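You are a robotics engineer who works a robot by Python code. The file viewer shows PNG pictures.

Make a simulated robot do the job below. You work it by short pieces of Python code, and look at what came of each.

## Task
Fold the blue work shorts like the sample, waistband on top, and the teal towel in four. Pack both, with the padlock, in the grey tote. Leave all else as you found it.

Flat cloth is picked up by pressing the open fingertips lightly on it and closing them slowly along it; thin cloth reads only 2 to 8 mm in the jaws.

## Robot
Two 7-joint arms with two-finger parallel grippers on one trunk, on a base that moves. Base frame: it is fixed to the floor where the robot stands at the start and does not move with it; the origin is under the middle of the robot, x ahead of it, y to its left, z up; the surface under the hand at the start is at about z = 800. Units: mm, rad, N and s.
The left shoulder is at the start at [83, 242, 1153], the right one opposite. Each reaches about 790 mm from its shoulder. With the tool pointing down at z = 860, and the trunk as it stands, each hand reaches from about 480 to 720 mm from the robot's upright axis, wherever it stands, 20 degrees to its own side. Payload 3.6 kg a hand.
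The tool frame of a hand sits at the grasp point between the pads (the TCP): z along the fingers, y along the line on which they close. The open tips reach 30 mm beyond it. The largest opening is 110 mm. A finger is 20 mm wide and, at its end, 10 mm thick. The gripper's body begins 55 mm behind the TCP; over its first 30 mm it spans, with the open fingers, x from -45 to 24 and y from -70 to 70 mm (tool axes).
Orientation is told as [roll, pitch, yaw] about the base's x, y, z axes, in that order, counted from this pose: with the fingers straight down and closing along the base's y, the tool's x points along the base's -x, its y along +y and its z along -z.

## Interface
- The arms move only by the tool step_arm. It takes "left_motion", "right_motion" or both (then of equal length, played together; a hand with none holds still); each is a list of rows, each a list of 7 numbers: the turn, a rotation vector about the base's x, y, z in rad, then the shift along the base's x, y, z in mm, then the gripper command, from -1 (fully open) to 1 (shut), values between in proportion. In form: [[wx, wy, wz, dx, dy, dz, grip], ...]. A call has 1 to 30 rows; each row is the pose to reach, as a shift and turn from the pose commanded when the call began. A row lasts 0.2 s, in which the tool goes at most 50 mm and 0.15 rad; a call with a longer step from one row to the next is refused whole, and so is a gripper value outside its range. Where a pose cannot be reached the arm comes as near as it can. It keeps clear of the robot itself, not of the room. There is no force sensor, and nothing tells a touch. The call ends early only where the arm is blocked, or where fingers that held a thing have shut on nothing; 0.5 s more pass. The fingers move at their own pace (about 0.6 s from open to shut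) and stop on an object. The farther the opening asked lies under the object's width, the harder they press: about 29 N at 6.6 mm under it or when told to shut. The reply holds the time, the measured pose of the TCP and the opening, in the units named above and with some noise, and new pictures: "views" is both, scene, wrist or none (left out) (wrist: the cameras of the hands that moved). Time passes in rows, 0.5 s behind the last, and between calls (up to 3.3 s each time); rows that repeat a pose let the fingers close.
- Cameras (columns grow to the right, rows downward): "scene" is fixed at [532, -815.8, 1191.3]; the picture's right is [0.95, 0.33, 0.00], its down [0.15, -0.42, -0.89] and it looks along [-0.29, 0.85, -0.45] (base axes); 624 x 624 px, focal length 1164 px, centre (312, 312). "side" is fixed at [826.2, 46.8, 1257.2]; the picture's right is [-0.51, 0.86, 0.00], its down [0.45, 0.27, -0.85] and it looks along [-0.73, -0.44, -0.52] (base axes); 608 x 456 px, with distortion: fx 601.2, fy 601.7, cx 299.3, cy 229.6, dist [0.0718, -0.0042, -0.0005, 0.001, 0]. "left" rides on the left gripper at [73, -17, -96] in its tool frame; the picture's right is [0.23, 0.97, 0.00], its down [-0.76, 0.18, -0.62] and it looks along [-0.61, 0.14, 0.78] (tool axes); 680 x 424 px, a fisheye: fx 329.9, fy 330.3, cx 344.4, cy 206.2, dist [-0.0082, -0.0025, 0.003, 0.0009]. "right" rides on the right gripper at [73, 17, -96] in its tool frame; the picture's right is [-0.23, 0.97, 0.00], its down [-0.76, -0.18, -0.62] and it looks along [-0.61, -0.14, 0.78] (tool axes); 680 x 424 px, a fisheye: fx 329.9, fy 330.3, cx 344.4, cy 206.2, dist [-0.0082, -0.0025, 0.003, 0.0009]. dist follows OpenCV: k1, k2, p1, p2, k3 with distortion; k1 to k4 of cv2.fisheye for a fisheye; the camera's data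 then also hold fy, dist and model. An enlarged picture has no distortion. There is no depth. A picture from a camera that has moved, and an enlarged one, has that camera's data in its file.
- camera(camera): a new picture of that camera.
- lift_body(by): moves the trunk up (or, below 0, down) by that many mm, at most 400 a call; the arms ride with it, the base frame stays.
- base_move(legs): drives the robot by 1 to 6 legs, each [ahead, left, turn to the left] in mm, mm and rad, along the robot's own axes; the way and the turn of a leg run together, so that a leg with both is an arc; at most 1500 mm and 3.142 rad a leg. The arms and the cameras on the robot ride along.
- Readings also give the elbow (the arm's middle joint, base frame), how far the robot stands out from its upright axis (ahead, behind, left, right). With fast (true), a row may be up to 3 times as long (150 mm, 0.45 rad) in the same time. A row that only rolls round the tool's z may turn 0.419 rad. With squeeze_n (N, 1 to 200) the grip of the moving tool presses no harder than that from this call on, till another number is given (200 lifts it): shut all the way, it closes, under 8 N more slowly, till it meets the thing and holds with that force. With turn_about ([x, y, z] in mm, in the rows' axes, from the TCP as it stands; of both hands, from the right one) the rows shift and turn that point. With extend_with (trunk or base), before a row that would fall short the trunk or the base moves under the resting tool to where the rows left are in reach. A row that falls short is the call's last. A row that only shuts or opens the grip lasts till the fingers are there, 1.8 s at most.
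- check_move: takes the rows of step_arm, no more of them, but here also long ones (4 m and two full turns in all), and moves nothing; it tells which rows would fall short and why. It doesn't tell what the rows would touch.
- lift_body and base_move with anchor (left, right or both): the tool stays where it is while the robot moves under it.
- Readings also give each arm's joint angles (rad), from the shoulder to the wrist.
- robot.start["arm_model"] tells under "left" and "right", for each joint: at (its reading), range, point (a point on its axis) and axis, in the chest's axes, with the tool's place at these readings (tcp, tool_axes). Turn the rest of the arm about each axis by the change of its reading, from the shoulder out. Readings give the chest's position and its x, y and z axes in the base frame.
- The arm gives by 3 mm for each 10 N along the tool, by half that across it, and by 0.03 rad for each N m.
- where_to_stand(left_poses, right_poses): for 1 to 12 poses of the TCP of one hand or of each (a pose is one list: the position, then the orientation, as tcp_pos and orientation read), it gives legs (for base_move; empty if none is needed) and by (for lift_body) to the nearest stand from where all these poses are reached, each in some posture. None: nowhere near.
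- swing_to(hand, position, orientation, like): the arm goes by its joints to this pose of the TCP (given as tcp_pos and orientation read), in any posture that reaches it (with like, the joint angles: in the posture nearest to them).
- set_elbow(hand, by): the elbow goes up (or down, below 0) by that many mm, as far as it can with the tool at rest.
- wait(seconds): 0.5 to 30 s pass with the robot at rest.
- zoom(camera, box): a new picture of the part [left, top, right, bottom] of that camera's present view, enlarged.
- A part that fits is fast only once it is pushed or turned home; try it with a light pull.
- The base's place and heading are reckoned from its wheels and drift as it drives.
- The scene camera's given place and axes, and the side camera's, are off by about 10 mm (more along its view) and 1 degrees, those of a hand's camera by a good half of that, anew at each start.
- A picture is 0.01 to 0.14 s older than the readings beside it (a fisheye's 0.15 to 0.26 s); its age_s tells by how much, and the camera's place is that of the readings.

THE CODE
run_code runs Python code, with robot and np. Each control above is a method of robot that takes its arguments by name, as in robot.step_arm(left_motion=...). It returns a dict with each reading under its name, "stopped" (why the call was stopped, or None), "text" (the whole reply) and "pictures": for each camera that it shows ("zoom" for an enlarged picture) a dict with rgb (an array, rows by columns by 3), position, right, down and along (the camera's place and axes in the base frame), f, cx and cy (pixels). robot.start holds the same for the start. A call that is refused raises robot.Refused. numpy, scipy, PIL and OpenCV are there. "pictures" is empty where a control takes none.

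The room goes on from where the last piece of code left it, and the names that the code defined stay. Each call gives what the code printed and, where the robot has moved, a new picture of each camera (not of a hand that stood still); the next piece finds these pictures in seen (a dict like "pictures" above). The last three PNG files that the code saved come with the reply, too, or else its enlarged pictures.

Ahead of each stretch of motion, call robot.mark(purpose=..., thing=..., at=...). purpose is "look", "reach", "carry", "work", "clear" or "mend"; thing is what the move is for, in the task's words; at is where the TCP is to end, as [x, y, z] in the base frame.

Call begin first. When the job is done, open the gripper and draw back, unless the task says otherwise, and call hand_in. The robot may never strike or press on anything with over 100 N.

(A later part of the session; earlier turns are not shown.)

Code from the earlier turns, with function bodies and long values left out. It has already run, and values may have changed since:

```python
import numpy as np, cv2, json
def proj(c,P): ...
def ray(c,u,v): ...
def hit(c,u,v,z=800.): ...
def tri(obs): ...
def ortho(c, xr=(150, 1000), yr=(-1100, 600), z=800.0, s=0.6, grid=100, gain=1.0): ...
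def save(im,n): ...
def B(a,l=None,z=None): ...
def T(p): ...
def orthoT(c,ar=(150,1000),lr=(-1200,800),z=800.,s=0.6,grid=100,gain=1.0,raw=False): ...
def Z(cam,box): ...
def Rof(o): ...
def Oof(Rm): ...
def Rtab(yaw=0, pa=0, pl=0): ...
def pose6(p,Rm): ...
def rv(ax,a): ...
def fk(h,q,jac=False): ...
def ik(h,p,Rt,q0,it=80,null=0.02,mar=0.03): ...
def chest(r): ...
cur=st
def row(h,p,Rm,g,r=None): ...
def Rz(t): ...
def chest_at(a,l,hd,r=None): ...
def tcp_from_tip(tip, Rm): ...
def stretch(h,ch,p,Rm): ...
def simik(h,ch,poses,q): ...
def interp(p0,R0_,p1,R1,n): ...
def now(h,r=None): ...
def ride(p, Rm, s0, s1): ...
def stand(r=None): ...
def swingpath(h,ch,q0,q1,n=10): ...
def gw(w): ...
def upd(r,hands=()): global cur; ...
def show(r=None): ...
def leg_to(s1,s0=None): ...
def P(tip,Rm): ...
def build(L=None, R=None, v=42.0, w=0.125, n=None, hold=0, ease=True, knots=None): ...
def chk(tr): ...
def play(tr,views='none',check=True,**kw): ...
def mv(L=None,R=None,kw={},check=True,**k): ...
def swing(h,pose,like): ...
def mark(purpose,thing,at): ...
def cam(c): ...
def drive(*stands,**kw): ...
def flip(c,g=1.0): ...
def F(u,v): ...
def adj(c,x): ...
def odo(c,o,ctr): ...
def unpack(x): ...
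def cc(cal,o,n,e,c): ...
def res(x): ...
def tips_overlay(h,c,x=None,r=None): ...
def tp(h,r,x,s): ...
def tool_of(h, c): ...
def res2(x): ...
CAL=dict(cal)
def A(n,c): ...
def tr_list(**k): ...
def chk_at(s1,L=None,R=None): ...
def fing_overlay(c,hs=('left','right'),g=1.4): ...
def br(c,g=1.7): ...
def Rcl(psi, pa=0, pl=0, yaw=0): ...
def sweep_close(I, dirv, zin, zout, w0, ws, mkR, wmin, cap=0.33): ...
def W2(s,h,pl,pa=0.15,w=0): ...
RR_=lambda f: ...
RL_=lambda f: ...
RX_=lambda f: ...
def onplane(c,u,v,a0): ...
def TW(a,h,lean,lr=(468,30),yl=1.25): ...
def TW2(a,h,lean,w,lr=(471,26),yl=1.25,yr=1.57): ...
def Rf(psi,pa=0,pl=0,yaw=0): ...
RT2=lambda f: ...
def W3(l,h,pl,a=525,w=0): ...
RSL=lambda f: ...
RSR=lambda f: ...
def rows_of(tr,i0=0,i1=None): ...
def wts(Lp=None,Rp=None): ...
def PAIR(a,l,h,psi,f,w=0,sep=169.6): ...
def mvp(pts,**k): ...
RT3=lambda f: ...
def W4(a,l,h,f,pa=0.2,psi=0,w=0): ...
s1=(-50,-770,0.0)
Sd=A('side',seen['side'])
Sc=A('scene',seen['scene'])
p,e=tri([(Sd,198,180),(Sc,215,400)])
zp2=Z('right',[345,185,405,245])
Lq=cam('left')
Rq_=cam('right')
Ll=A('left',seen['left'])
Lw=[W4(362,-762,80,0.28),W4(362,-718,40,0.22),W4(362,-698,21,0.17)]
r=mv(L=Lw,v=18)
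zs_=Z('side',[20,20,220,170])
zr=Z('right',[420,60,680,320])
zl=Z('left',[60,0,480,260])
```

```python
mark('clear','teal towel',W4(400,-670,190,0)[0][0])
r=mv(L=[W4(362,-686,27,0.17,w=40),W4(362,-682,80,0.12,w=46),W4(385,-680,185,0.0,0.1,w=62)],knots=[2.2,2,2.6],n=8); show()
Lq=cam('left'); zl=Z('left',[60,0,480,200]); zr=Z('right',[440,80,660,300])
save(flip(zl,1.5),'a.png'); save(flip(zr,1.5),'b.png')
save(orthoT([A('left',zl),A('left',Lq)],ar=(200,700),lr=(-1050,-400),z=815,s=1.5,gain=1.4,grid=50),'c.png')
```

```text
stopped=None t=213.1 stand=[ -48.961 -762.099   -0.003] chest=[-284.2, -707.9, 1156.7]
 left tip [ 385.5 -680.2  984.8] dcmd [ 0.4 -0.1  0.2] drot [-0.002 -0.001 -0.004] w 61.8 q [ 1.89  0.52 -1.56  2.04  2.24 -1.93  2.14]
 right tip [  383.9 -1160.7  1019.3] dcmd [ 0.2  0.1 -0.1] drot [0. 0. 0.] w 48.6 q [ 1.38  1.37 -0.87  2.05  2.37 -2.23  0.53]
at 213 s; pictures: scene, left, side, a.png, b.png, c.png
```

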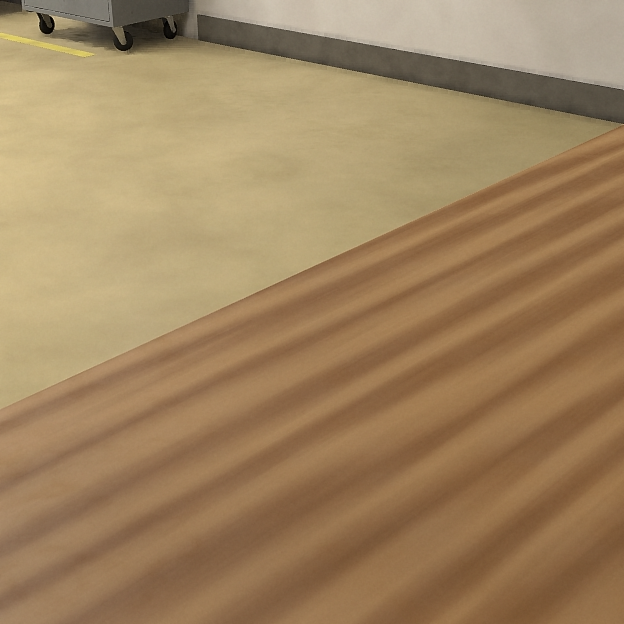

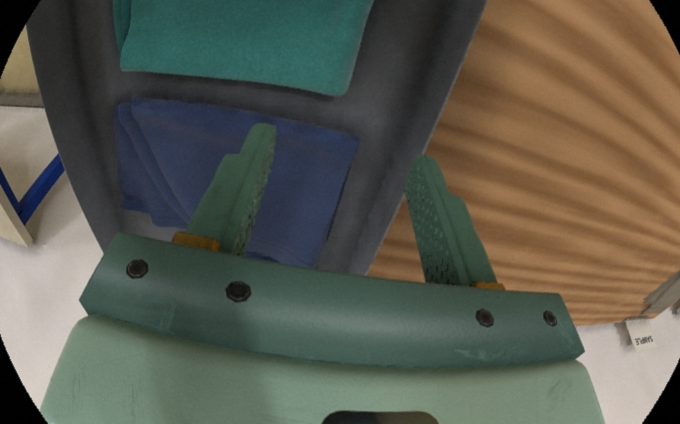

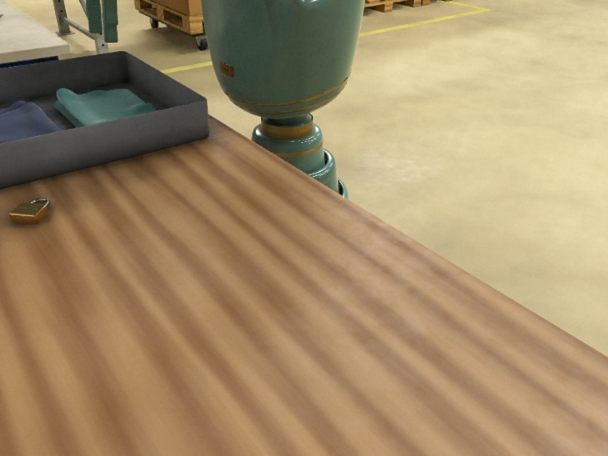

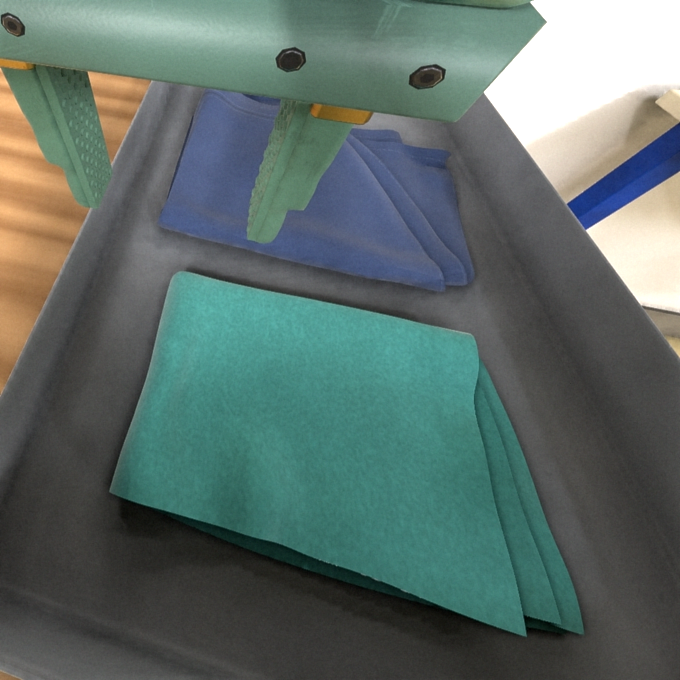

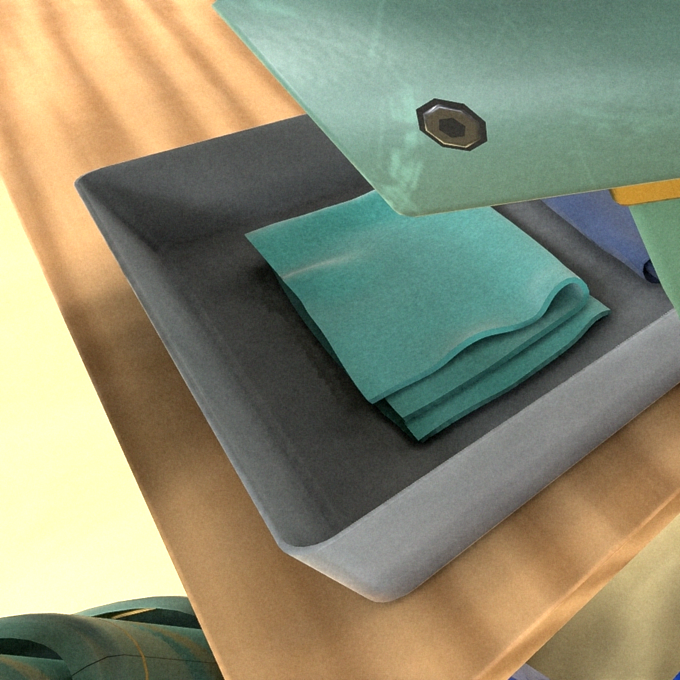

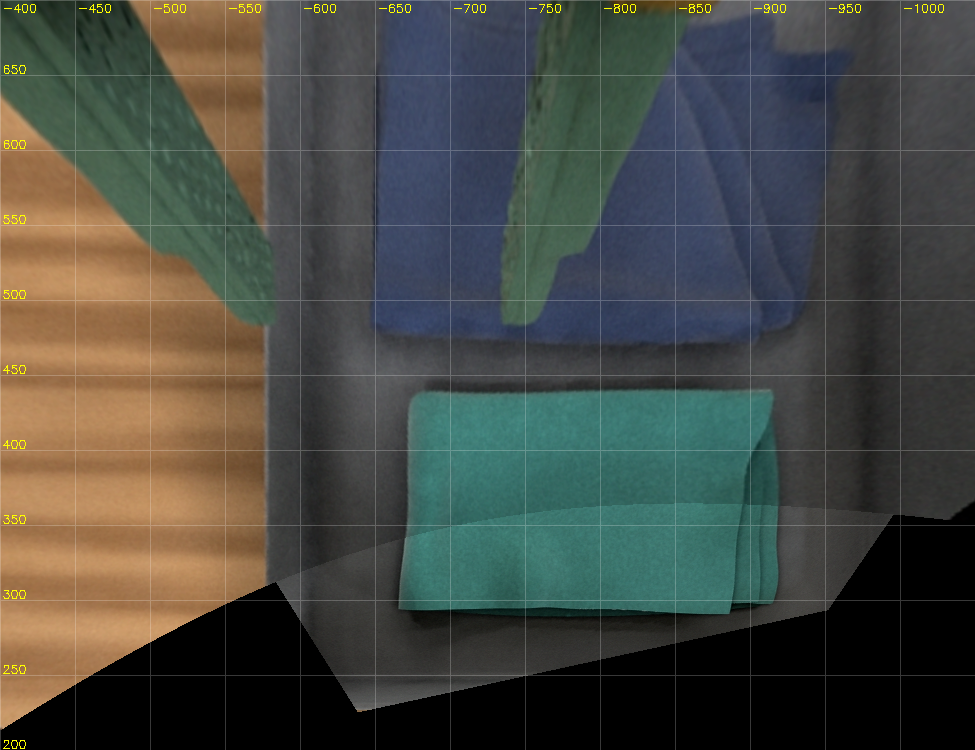

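```python
za1=Z('left',[100,0,200,60]); zb1=Z('right',[500,130,600,230])
save(flip(za1,1.7),'a.png'); save(flip(zb1,1.7),'b.png')
for nm,p1,p2 in (('1',(526,636),(372,403)),('2',(562,628),(404,418)),('4',(584,634),(422,441)),('spine',(109,491),(245,235))):
    p,e=tri([(A('left',zl),*F(*p1)),(A('right',zr),*F(*p2))]); print(nm,T(p).round(1),np.round(e,1))
```

```text
1 [ 291.3 -881.3  821.8] [0.1 0.1]
2 [ 298.2 -902.4  818.5] [0.5 0.5]
4 [ 298.2 -918.4  810.3] [0.2 0.2]
spine [ 293.7 -667.1  829.5] [1.1 1.1]
at 213 s; pictures: a.png, b.png
```

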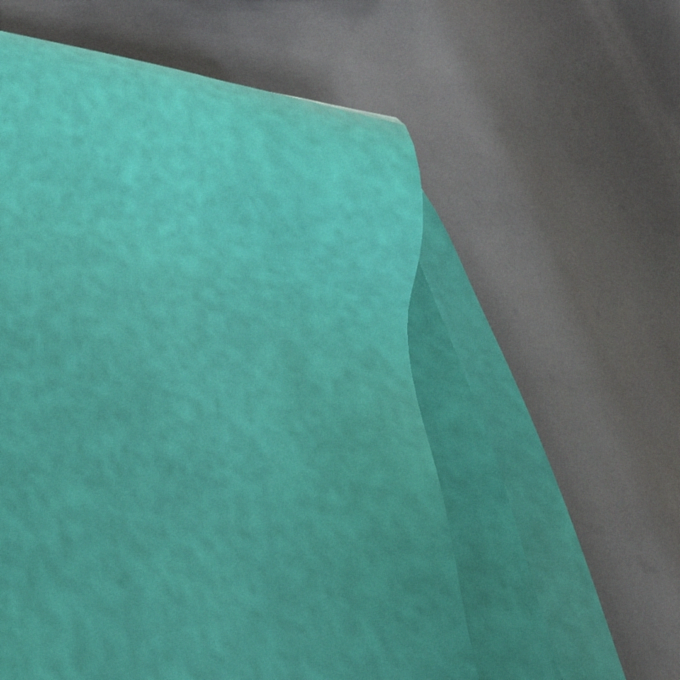

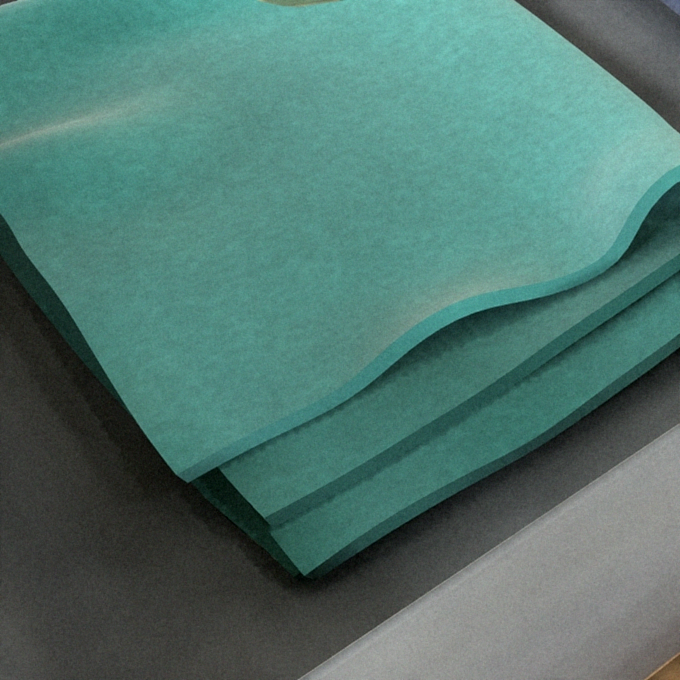

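```python
show()
ps=cam('scene'); pd=cam('side'); pl_=cam('left')
save(ps['rgb'],'a.png'); save(pd['rgb'],'b.png'); save(flip(pl_,1.0),'c.png')
```

```text
stopped=None t=213.1 stand=[ -48.961 -762.099   -0.003] chest=[-284.2, -707.9, 1156.7]
 left tip [ 385.5 -680.2  984.8] dcmd [ 0.4 -0.1  0.2] drot [-0.002 -0.001 -0.004] w 61.8 q [ 1.89  0.52 -1.56  2.04  2.24 -1.93  2.14]
 right tip [  383.9 -1160.7  1019.3] dcmd [ 0.2  0.1 -0.1] drot [0. 0. 0.] w 48.6 q [ 1.38  1.37 -0.87  2.05  2.37 -2.23  0.53]
at 213 s; pictures: a.png, b.png, c.png
```

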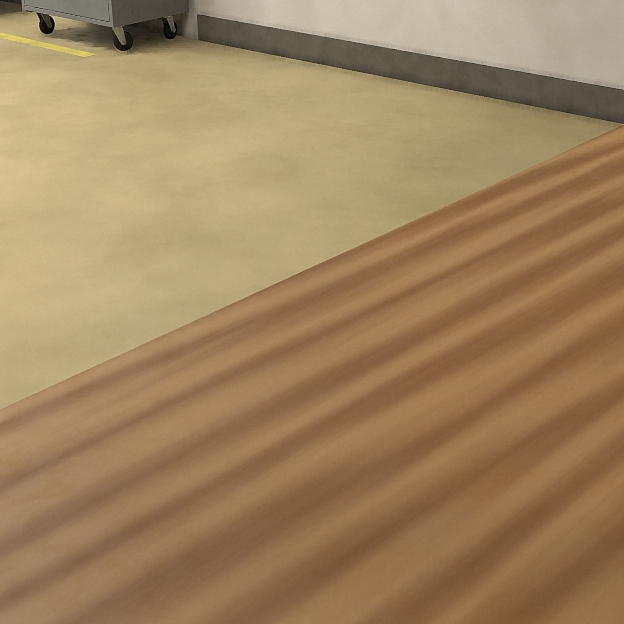

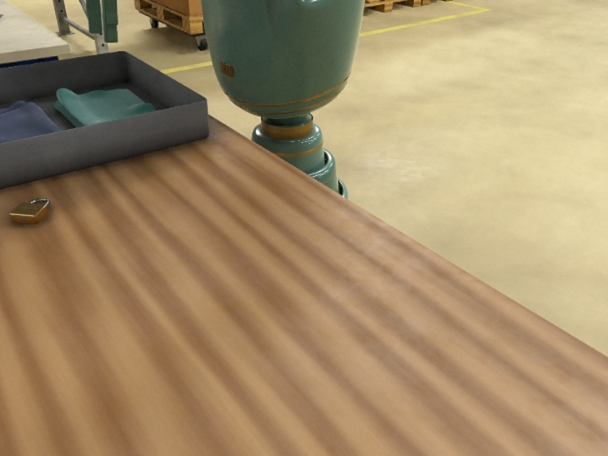

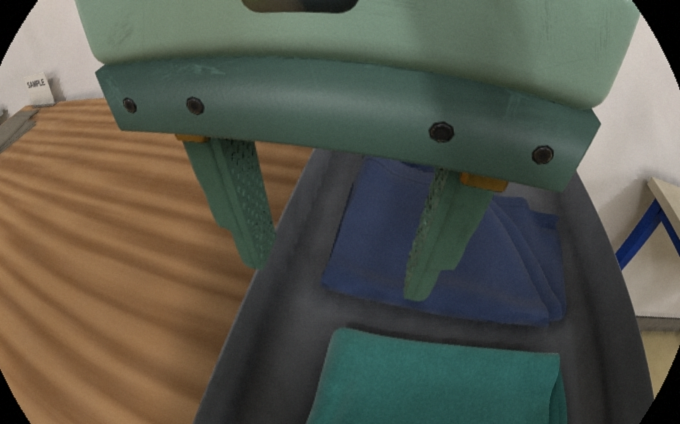

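```python
z1=Z('side',[30,60,190,170]); save(br(z1,1.5) if False else np.clip(z1['rgb']*1.4,0,255).astype(np.uint8),'a.png')
z2=Z('side',[0,180,80,240]); save(np.clip(z2['rgb']*1.3,0,255).astype(np.uint8),'b.png')
pr=cam('right'); save(flip(pr,1.5),'c.png')
```

```text
at 213 s; pictures: a.png, b.png, c.png
```

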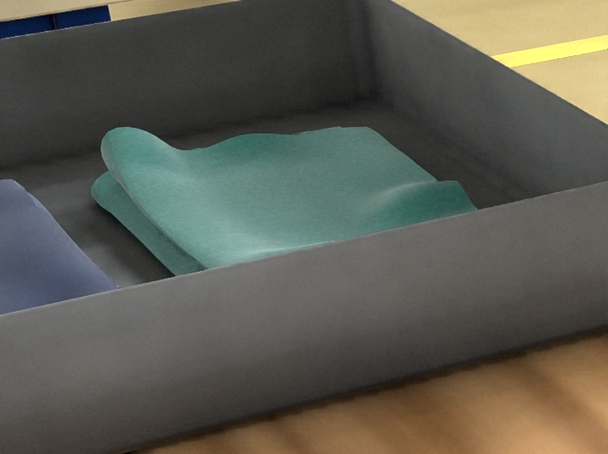

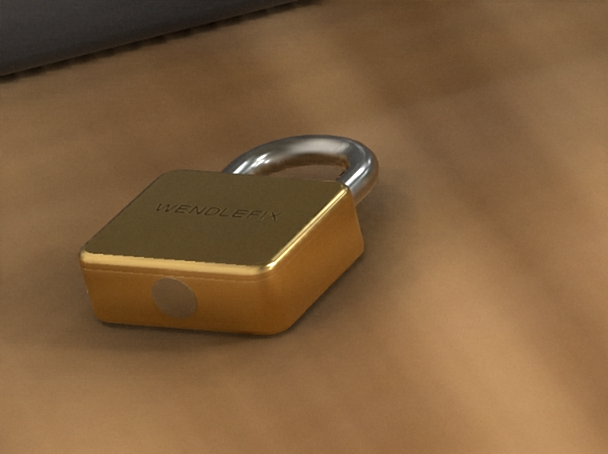

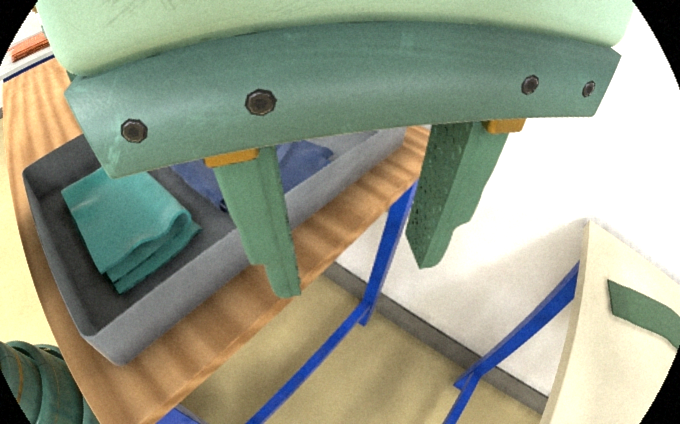

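```python
zr=Z('right',[680-215,424-310,680-50,424-150]); save(flip(zr,1.9),'a.png')
zl=Z('left',[680-600,0,680-290,424-300]); save(flip(zl,1.4),'b.png')
print(zr['rgb'].shape, zl['rgb'].shape)
cR=A('right',pr); cL=A('left',pl_); cD=A('side',pd)
im=orthoT([cR],(230,520),(-1010,-590),z=818,s=2.0,gain=1.9,grid=50)
save(im,'c.png')
```

```text
(680, 680, 3) (680, 680, 3)
at 213 s; pictures: a.png, b.png, c.png
```

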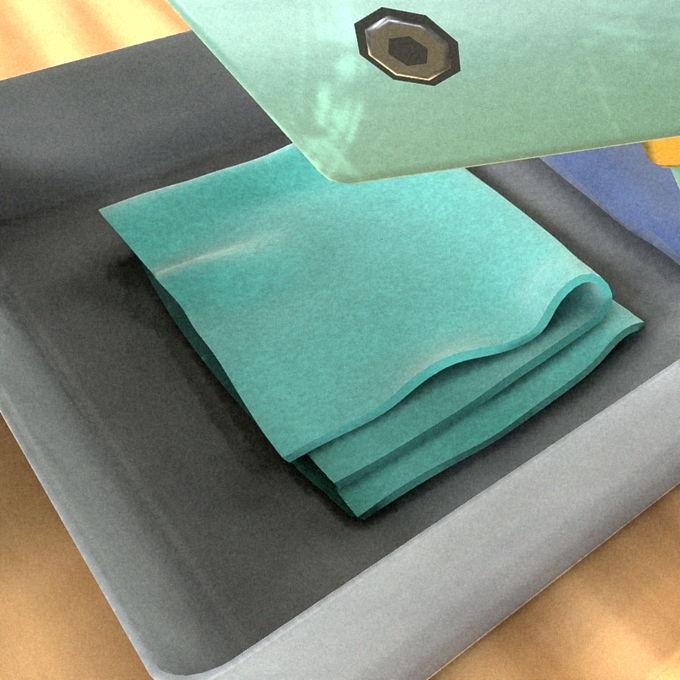

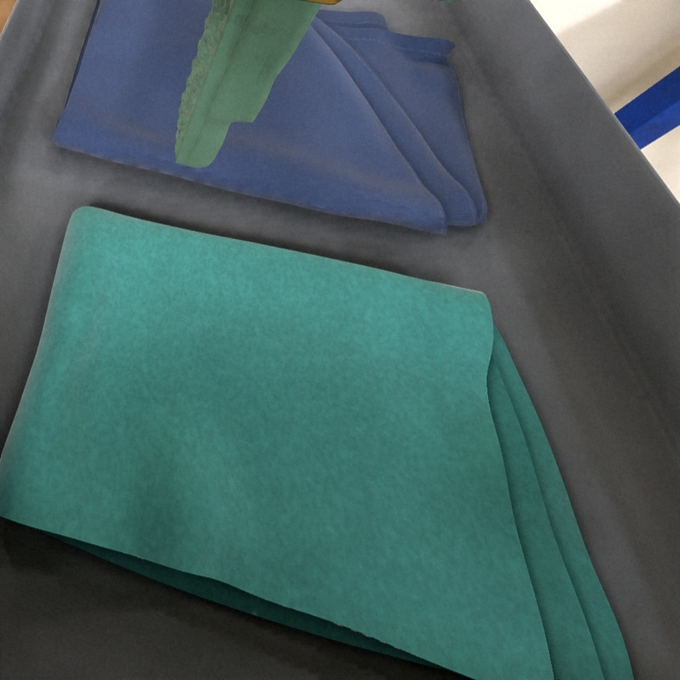

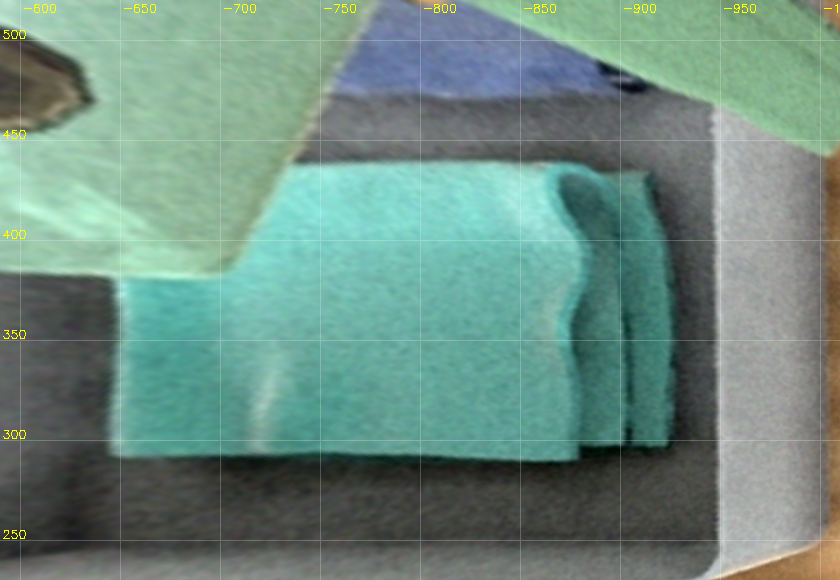

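```python
cZr=A('right',zr); cZl=A('left',zl)
def curve_tri(c1,p1,c2,p2):
    p2=np.array(p2,float); t=np.linspace(0,len(p2)-1,200)
    q=np.stack([np.interp(t,range(len(p2)),p2[:,i]) for i in (0,1)],1)
    for u,v in p1:
        best=min((tri([(c1,*F(u,v)),(c2,*F(*x))]) for x in q),key=lambda r:r[1][0])
        print((u,v),T(best[0]).round(1),np.round(best[1],1))
print('layer1'); curve_tri(cZr,[(287,457),(330,432),(380,400),(420,368),(450,353),(480,349),(510,344),(535,328),(550,300),(575,279)],cZl,[(555,680),(535,600),(515,510),(500,440),(488,380),(490,350),(493,330),(487,295)])
print('layer2'); curve_tri(cZr,[(337,482),(400,448),(450,416),(500,380),(550,350)],cZl,[(602,680),(575,590),(545,510),(520,440),(497,370)])
print('bottom'); curve_tri(cZr,[(358,513),(420,478),(480,438),(550,393),(600,350)],cZl,[(635,680),(600,590),(570,510),(540,430),(500,335)])
print(T(cZr['position']),T(cZl['position']))
print(CAL)
```

```text
layer1
(287, 457) [ 294.7 -881.3  824.5] [3. 3.]
(330, 432) [ 307.7 -881.5  825.3] [0.1 0.1]
(380, 400) [ 328.4 -881.9  828.1] [0.2 0.2]
(420, 368) [ 346.8 -881.2  832.6] [0.1 0.1]
(450, 353) [ 359.6 -882.5  833.3] [0.1 0.1]
(480, 349) [ 370.3 -886.2  830.1] [0.2 0.2]
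(510, 344) [ 381.2 -889.8  827.2] [0. 0.]
(535, 328) [ 393.5 -891.1  829.5] [0.1 0.1]
(550, 300) [ 404.7 -890.3  839.9] [0. 0.]
(575, 279) [ 418.5 -891.2  845. ] [0.1 0.1]
layer2
(337, 482) [ 300.3 -902.   819. ] [1.2 1.2]
(400, 448) [ 322.7 -903.6  819. ] [0.1 0.1]
(450, 416) [ 344.2 -902.6  819.4] [0.1 0.1]
(500, 380) [ 368.5 -900.9  821.4] [0. 0.]
(550, 350) [ 393.  -900.9  822. ] [0.1 0.1]
bottom
(358, 513) [ 301.1 -917.9  814.2] [3. 3.]
(420, 478) [ 321.5 -918.4  812.9] [0. 0.]
(480, 438) [ 347.5 -917.7  813.7] [0.1 0.1]
(550, 393) [ 380.9 -917.2  814.3] [0.1 0.1]
(600, 350) [ 409.8 -913.2  817.3] [0.2 0.2]
[  306.955 -1197.864  1126.798] [ 300.192 -696.667 1100.976]
{'left': array([-0.016, -0.002,  0.002,  0.232, -0.9  ,  0.824]), 'right': array([ 0.001, -0.003, -0.005,  8.998, -1.392,  9.579]), 'side': array([-0.01 ,  0.003, -0.   ,  3.75 ,  1.351, 10.929]), 'scene': array([ 0.012, -0.002,  0.005, -0.342, -4.519, -5.79 ])}
at 213 s; pictures: none, as the robot has not moved
```

```python
def Rp(phi): return Rf(0,0.03,phi,0)
# check which finger is lower
Rm=Rp(0.07); print(T(Rm[:,1]).round(3),T(Rm[:,2]).round(3))
pre=P([355,-876,838],Rp(0.07))
print(chk_at(stand(),L=[P([360,-850,900],Rp(0.07)),pre,P([355,-876,820],Rp(0.07)),P([355,-890,860],Rp(0.07))]))
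mark('reach','teal towel',P([355,-876,822],Rp(0.07))[0])
r=mv(L=[(P([360,-845,905],Rp(0.06)),40),(pre,36)])
show()
pr=cam('right'); pl_=cam('left')
zr=Z('right',[680-215,424-310,680-50,424-150]); save(flip(zr,1.9),'a.png')
zl=Z('left',[230,40,450,260]); save(flip(zl,1.5),'b.png')
```

```text
[-0.     0.998  0.07 ] [ 0.03   0.07  -0.997]
every row is in reach
stopped=None t=215.1 stand=[ -48.961 -762.099   -0.003] chest=[-284.4, -707.8, 1157.7]
 left tip [ 355.5 -876.5  838.2] dcmd [ 0.6 -0.4  0.2] drot [-0.004  0.004 -0.   ] w 35.7 q [ 1.6  -0.18 -1.73  1.42  1.98 -1.79  2.18]
 right tip [  383.9 -1160.7  1019.4] dcmd [0.2 0.1 0. ] drot [0. 0. 0.] w 48.6 q [ 1.38  1.37 -0.87  2.05  2.37 -2.23  0.53]
at 215 s; pictures: scene, left, side, a.png, b.png
```

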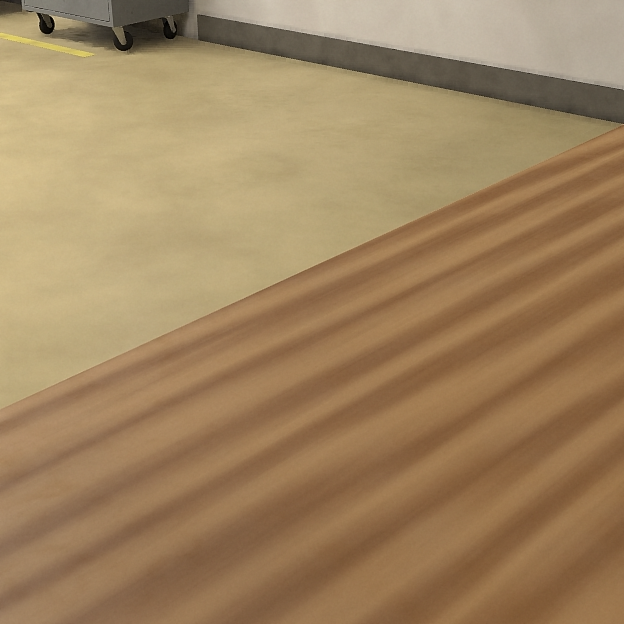

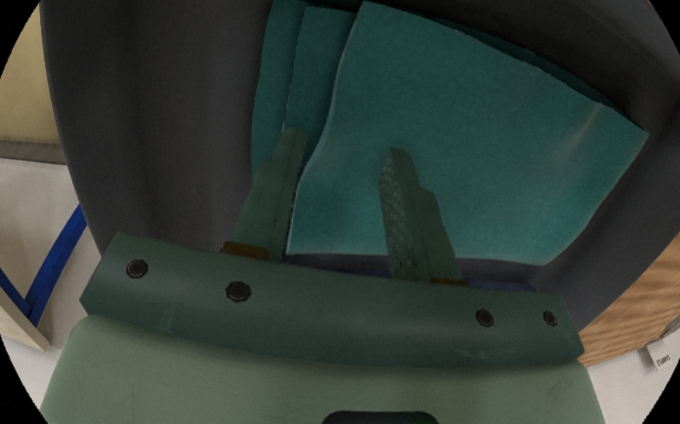

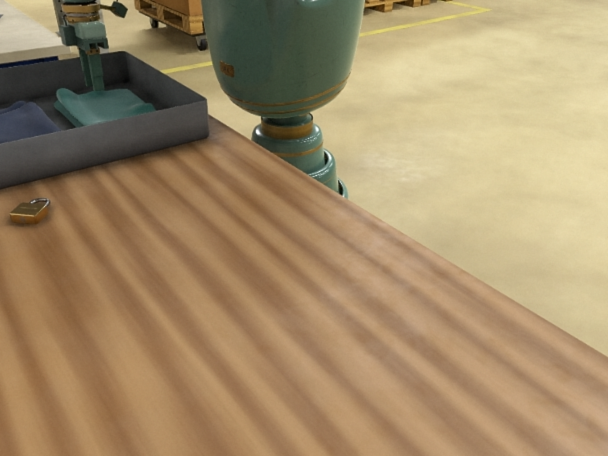

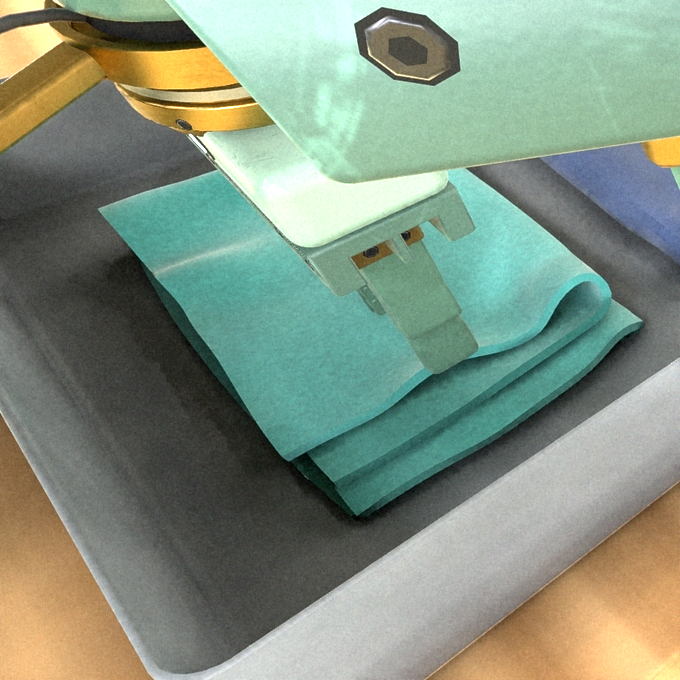

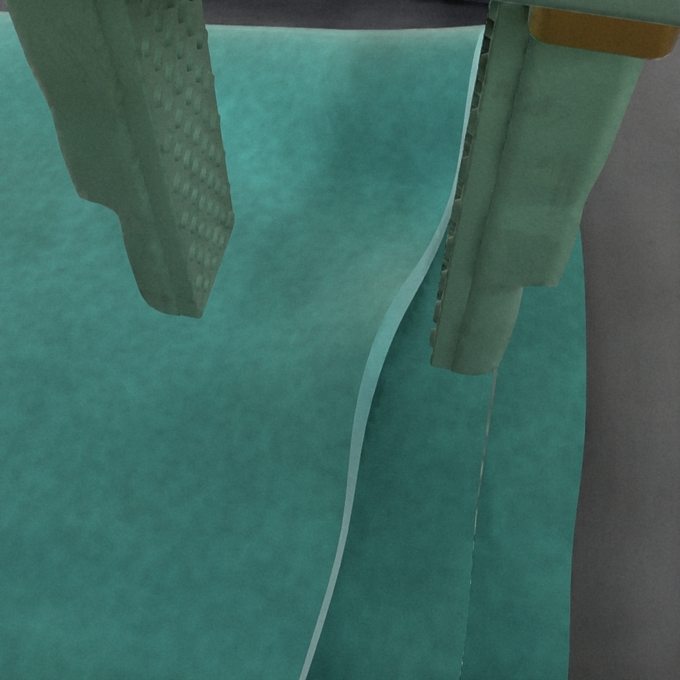

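```python
cZr=A('right',zr); cZl=A('left',zl)
p,res=tri([(cZr,*F(436,373)),(cZl,*F(490,372))]); print('tip corner',T(p).round(1),res)
print('layer2'); curve_tri(cZr,[(400,448),(450,416),(480,394)],cZl,[(461,680),(475,540),(485,440),(495,375),(503,300)])
print('layer1'); curve_tri(cZr,[(380,400),(420,368),(490,347)],cZl,[(300,680),(340,540),(352,440),(372,340),(420,255),(452,180)])
p,Rm=now('left',cur)
for sy in (-1,1):
  for sx in (-1,1):
    print(sy,sx,T(p+30*Rm[:,2]+sy*(17.85+10)*Rm[:,1]+sx*9*Rm[:,0]).round(1))
```

```text
tip corner [ 345.6 -903.2  844. ] [3.069778089763575, 3.0697780897636826]
layer2
(400, 448) [ 322.6 -905.4  820.9] [0. 0.]
(450, 416) [ 344.  -905.2  822.1] [0. 0.]
(480, 394) [ 357.9 -905.5  824.7] [0. 0.]
layer1
(380, 400) [ 327.9 -886.1  831.9] [0. 0.]
(420, 368) [ 346.3 -886.   836.9] [0. 0.]
(490, 347) [ 372.9 -891.3  832.9] [0. 0.]
-1 -1 [ 364.5 -904.3  836.6]
-1 1 [ 346.5 -904.3  836.1]
1 -1 [ 364.5 -848.7  840.2]
1 1 [ 346.5 -848.7  839.8]
at 215 s; pictures: none, as the robot has not moved
```

```python
zr2=Z('right',[680-175,424-270,680-125,424-220]); cZr2=A('right',zr2)
def ov(c,raw,g):
    im=np.ascontiguousarray(flip(raw,g))
    for sy in (-1,1):
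        for off in (0,10):
            for sx in (-1,1):
                q=p+30*Rm[:,2]+sy*(17.85+off)*Rm[:,1]+sx*10*Rm[:,0]
                u,v=proj(c,q[None])[0]; u,v=F(u,v)
                cv2.circle(im,(int(u),int(v)),3,(255,0,0) if off else (255,255,0),-1)
    return im
save(ov(cZr2,zr2,1.9),'a.png'); save(ov(cZl,zl,1.6),'b.png')
zs=Z('side',[60,50,130,110]); cZs=A('side',zs)
im=np.ascontiguousarray(np.clip(zs['rgb']*1.5,0,255).astype(np.uint8))
for sy in (-1,1):
    for off in (0,10):
        for sx in (-1,1):
            q=p+30*Rm[:,2]+sy*(17.85+off)*Rm[:,1]+sx*10*Rm[:,0]
            u,v=proj(cZs,q[None])[0]; cv2.circle(im,(int(u),int(v)),3,(255,0,0) if off else (255,255,0),-1)
save(im,'c.png')
```

```text
at 215 s; pictures: a.png, b.png, c.png
```

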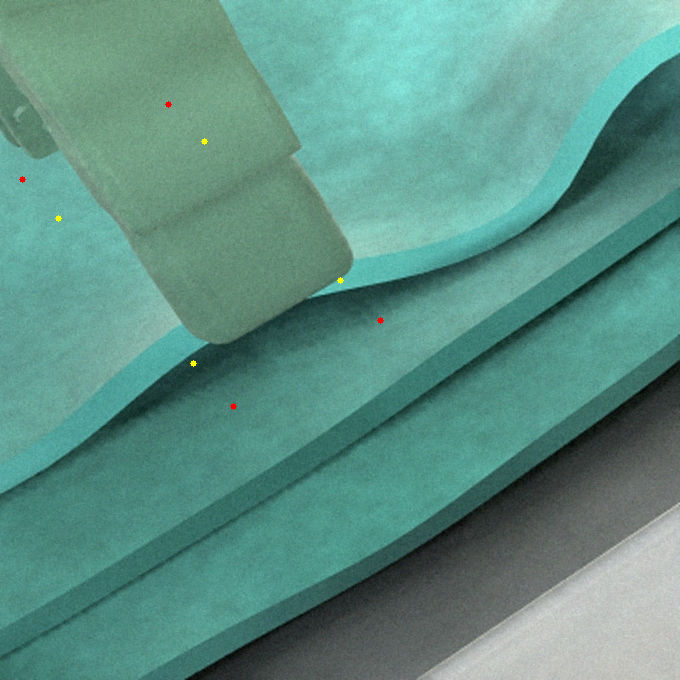

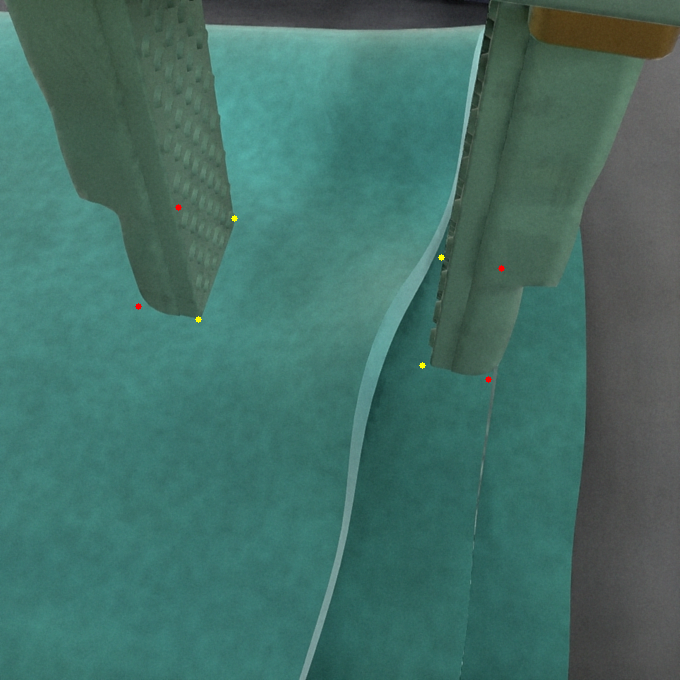

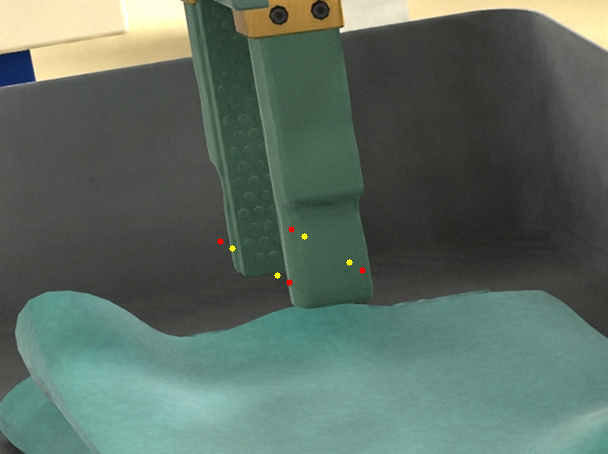

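```python
Rm=Rp(0.07)
def pin(w,z,li=-858.5): return (P([355,li-max(w,5)/2,z],Rm),w)
mark('work','teal towel',P([355,-868,850],Rm)[0])
rows=[pin(36,829),pin(36,822),pin(35,820.5),pin(29,820.3),pin(22,820.3),pin(15,820.3),pin(8,820.5),pin(0,820.5),pin(0,820.5),pin(0,821),
      (P([355,-862,828],Rm),0),(P([355,-865,842],Rm),0),(P([355,-868,850],Rm),0)]
r=play(tr_list(left=rows)); show()
zr=Z('right',[680-215,424-310,680-50,424-150]); save(flip(zr,1.9),'a.png')
zs=Z('side',[30,50,170,160]); save(np.clip(zs['rgb']*1.5,0,255).astype(np.uint8),'b.png')
```

```text
stopped=None t=218.0 stand=[ -48.961 -762.099   -0.003] chest=[-284.5, -707.8, 1157.7]
 left tip [ 355.4 -869.2  849.8] dcmd [ 0.4 -1.2 -0.2] drot [-0.     0.002 -0.001] w 2.7 q [ 1.63 -0.15 -1.73  1.46  2.01 -1.8   2.2 ]
 right tip [  383.9 -1160.9  1019.3] dcmd [ 0.1 -0.1 -0.1] drot [0. 0. 0.] w 48.6 q [ 1.38  1.37 -0.87  2.05  2.37 -2.23  0.53]
at 218 s; pictures: scene, left, side, a.png, b.png
```

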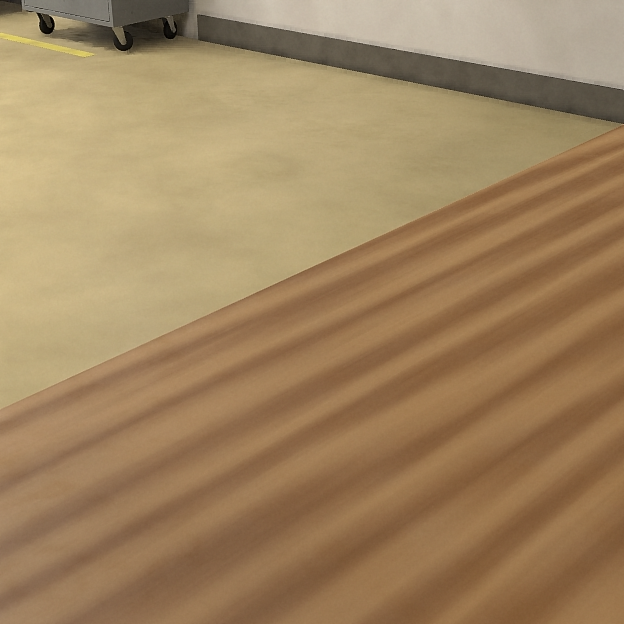

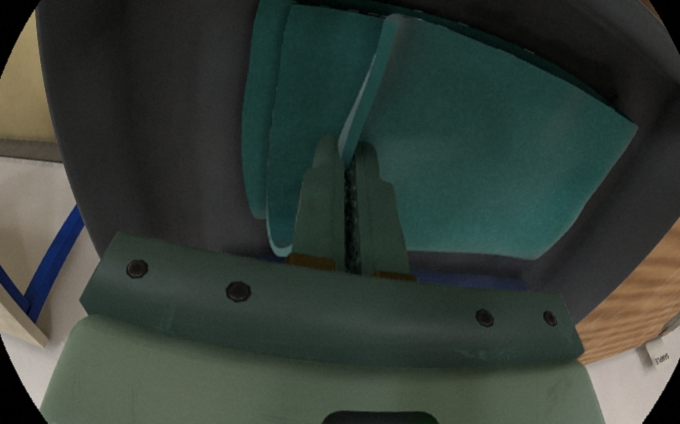

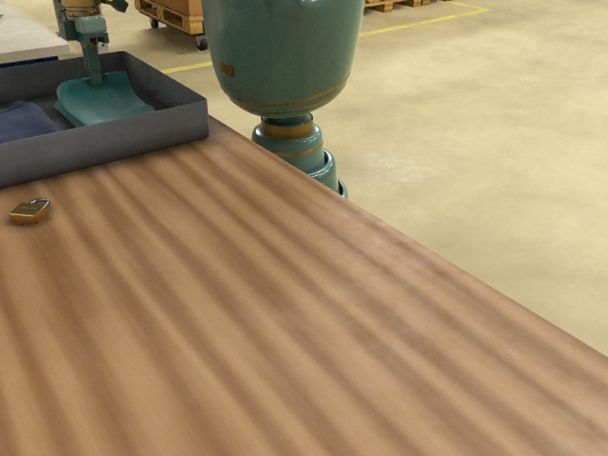

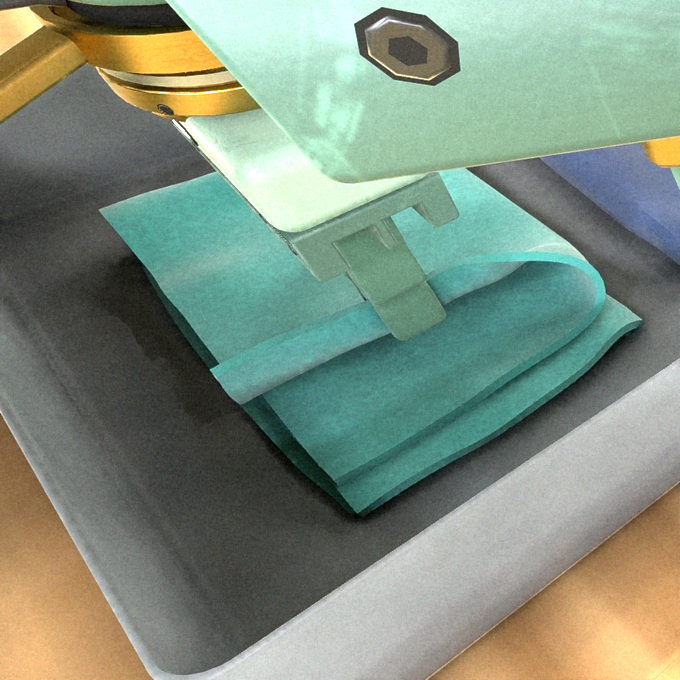

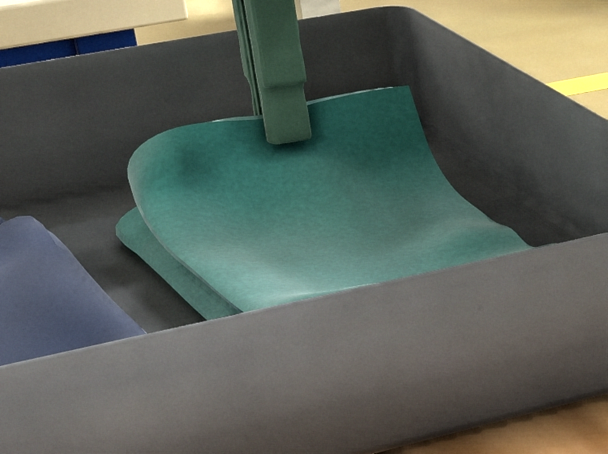

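```python
mark('work','teal towel',P([355,-893,833],Rm)[0])
rows=[(P([355,-874,850],Rm),0),(P([355,-882,848],Rm),0),(P([355,-888,843],Rm),0),(P([355,-892,836],Rm),0),(P([355,-893,833],Rm),0)]
r=play(tr_list(left=rows)); show()
zr=Z('right',[680-215,424-310,680-50,424-150]); save(flip(zr,1.9),'a.png')
zs=Z('side',[30,50,170,160]); save(np.clip(zs['rgb']*1.5,0,255).astype(np.uint8),'b.png')
save(flip(cam('left'),1.6),'c.png')
```

```text
stopped=None t=219.3 stand=[ -48.961 -762.099   -0.003] chest=[-284.1, -708.1, 1156.2]
 left tip [ 355.4 -894.   832.4] dcmd [ 0.5 -1.  -0.6] drot [-0.     0.002 -0.001] w 2.7 q [ 1.58 -0.24 -1.73  1.33  1.97 -1.8   2.16]
 right tip [  383.9 -1160.7  1019.3] dcmd [ 0.2  0.1 -0.1] drot [0. 0. 0.] w 48.6 q [ 1.38  1.37 -0.87  2.05  2.37 -2.24  0.53]
at 219 s; pictures: scene, left, side, a.png, b.png, c.png
```

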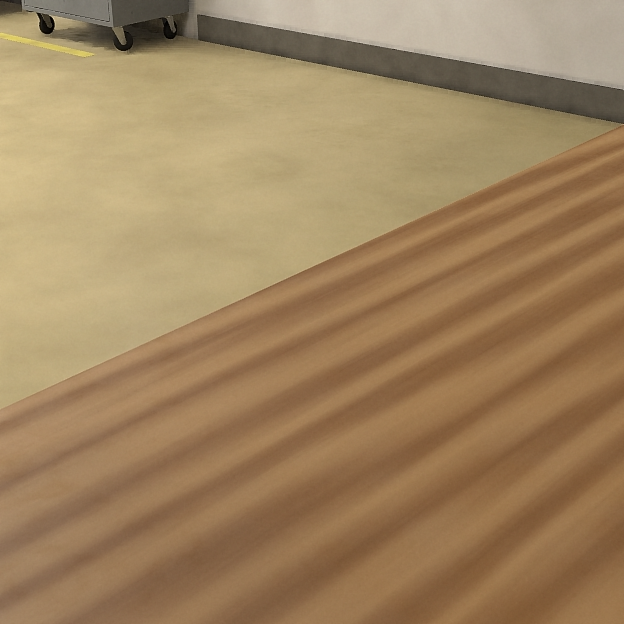

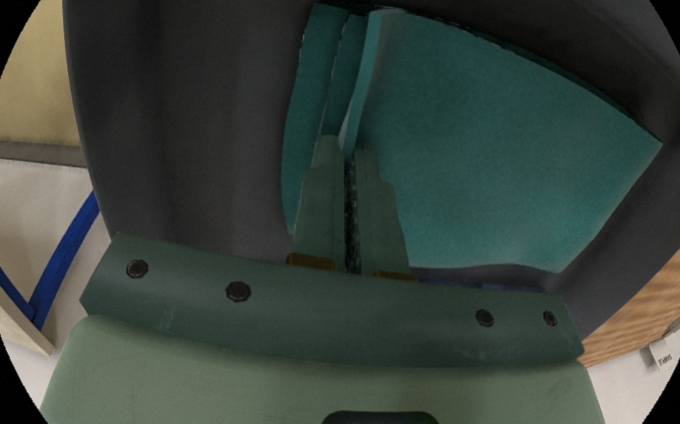

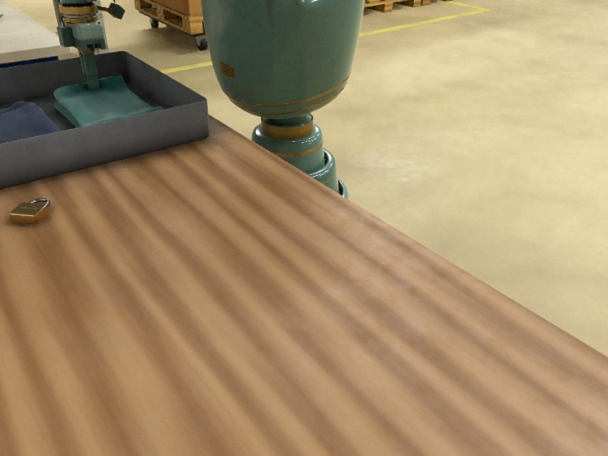

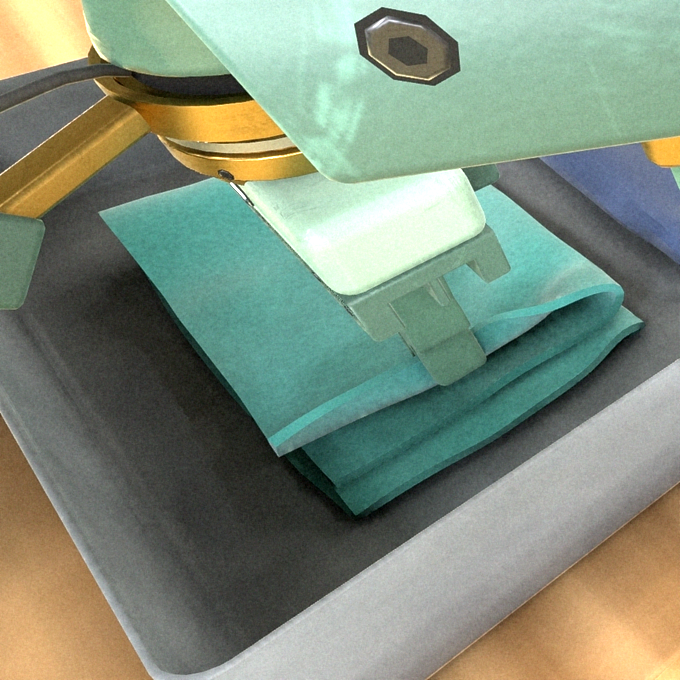

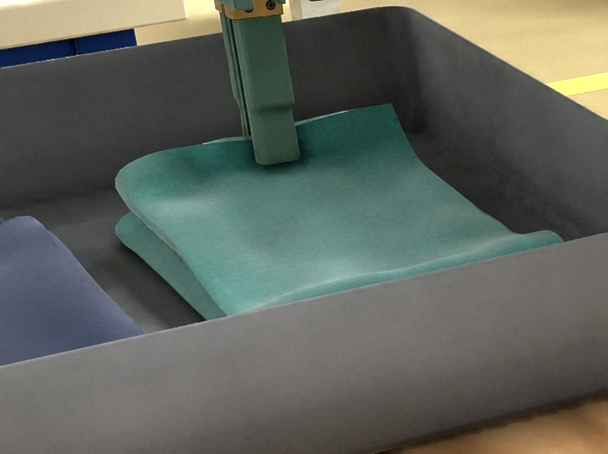

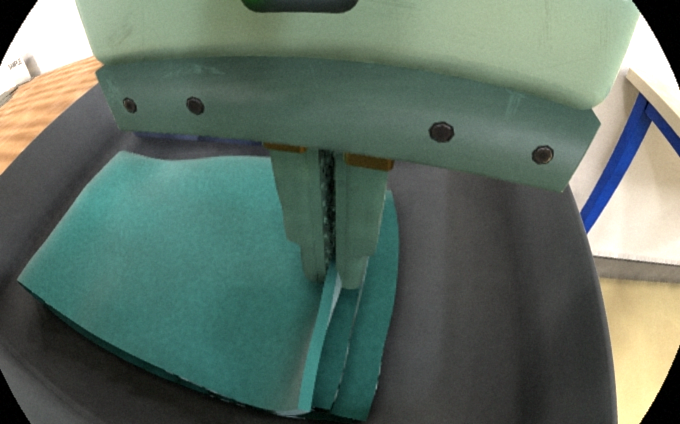

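```python
c2=A('side',z2)
bot=[T(hit(c2,u,v,801)) for u,v in [(98,324),(287,337),(365,256)]]
print(np.round(bot,1))
for zt in (815,817,819):
    top=np.array([T(hit(c2,u,v,zt)) for u,v in [(79,256),(272,270),(349,183),(163,170)]]); print(zt,top.round(1).tolist(),top.mean(0).round(1))
print('shackle',T(hit(c2,340,140,811)).round(1))
d=top[1]-top[0]; print(np.linalg.norm(d),np.arctan2(d[1],d[0])); d=top[2]-top[1]; print(np.linalg.norm(d),np.arctan2(d[1],d[0]))
for yaw in (0.8,-0.77):
  for pa in (0,0.1,0.2):
    print(yaw,pa,chk_at(stand(),L=[P([400,-850,930],Rtab(0,0.05)),P([590,-490,900],Rtab(yaw,pa)),P([600,-487,803],Rtab(yaw,pa))]))
```

```text
[[ 627.2 -469.1  801. ]
 [ 599.9 -443.7  801. ]
 [ 579.1 -465.2  801. ]]
815 [[626.9, -470.5, 815.0], [599.4, -444.3, 815.0], [578.0, -469.0, 815.0], [605.3, -495.0, 815.0]] [ 602.4 -469.7  815. ]
817 [[627.4, -466.7, 817.0], [600.0, -440.6, 817.0], [578.7, -465.2, 817.0], [605.9, -491.0, 817.0]] [ 603.  -465.9  817. ]
819 [[627.9, -462.9, 819.0], [600.6, -436.9, 819.0], [579.4, -461.3, 819.0], [606.5, -487.1, 819.0]] [ 603.6 -462.   819. ]
shackle [ 572.8 -494.9  811. ]
37.630883063034204 2.381160132265381
32.3267513674266 -2.2852673430577948
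0.8 0 every row is in reach
0.8 0.1 every row is in reach
0.8 0.2 every row is in reach
-0.77 0 every row is in reach
-0.77 0.1 every row is in reach
-0.77 0.2 every row is in reach
at 219 s; pictures: scene, side
```

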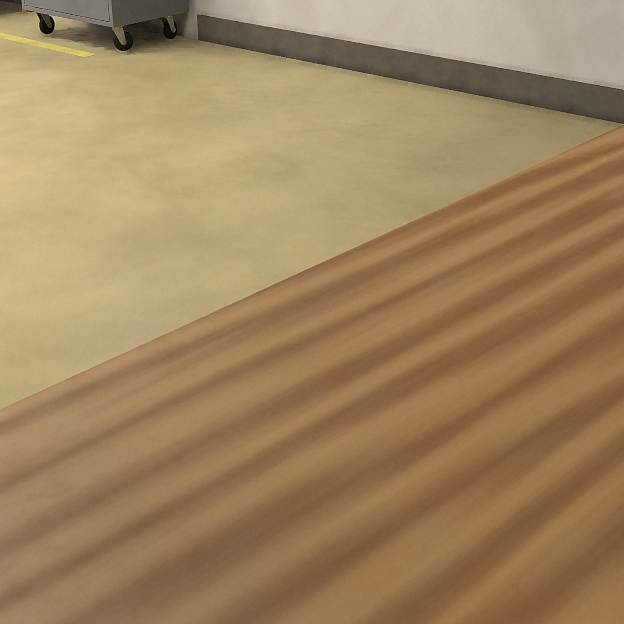

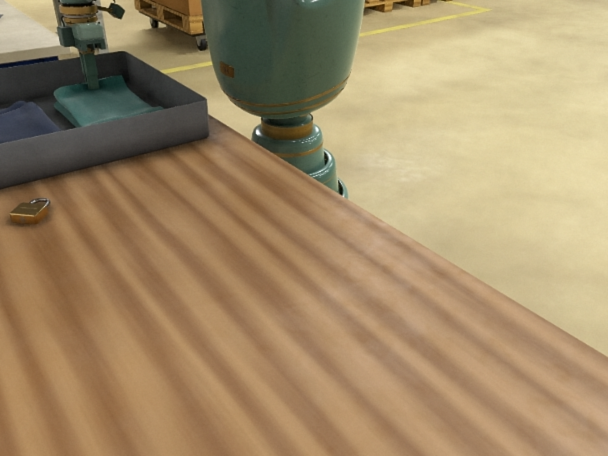

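```python
plw=cam('left'); cLw=A('left',plw)
mark('work','teal towel',P([355,-899,825],Rm)[0])
rows=[(P([355,-897,828],Rm),0),(P([355,-899,825],Rm),0)]
r=play(tr_list(left=rows))
mark('clear','teal towel',P([357,-920,880],Rm)[0])
rows=[(P([355,-904,825],Rm),14),(P([355,-915,826],Rm),28),(P([355,-920,833],Rm),34),(P([355,-921,852],Rm),36),(P([357,-920,880],Rm),36)]
r=play(tr_list(left=rows))
plr=cam('left'); 
zr=Z('right',[680-215,424-310,680-50,424-150]); save(flip(zr,1.9),'a.png')
save(flip(plr,1.7),'b.png')
RG=Rtab(0.81,0.0)
print(chk_at(stand(),L=[P([380,-880,925],Rtab(0.05,0.03,0.05)),P([490,-670,945],Rtab(0.45,0.0)),P([592,-488,880],RG),P([603,-470,803],RG)]))
show()
```

```text
every row is in reach
stopped=None t=221.7 stand=[ -48.961 -762.099   -0.003] chest=[-284.0, -708.3, 1156.1]
 left tip [ 357.3 -920.7  879.6] dcmd [ 0.4 -0.8 -0.4] drot [0.001 0.002 0.001] w 36.9 q [ 1.67 -0.32 -1.67  1.24  2.1  -1.88  2.17]
 right tip [  384.  -1160.9  1019.1] dcmd [ 0.3 -0.1 -0.3] drot [0.001 0.002 0.   ] w 48.6 q [ 1.38  1.37 -0.87  2.05  2.37 -2.24  0.53]
at 222 s; pictures: scene, left, side, a.png, b.png
```

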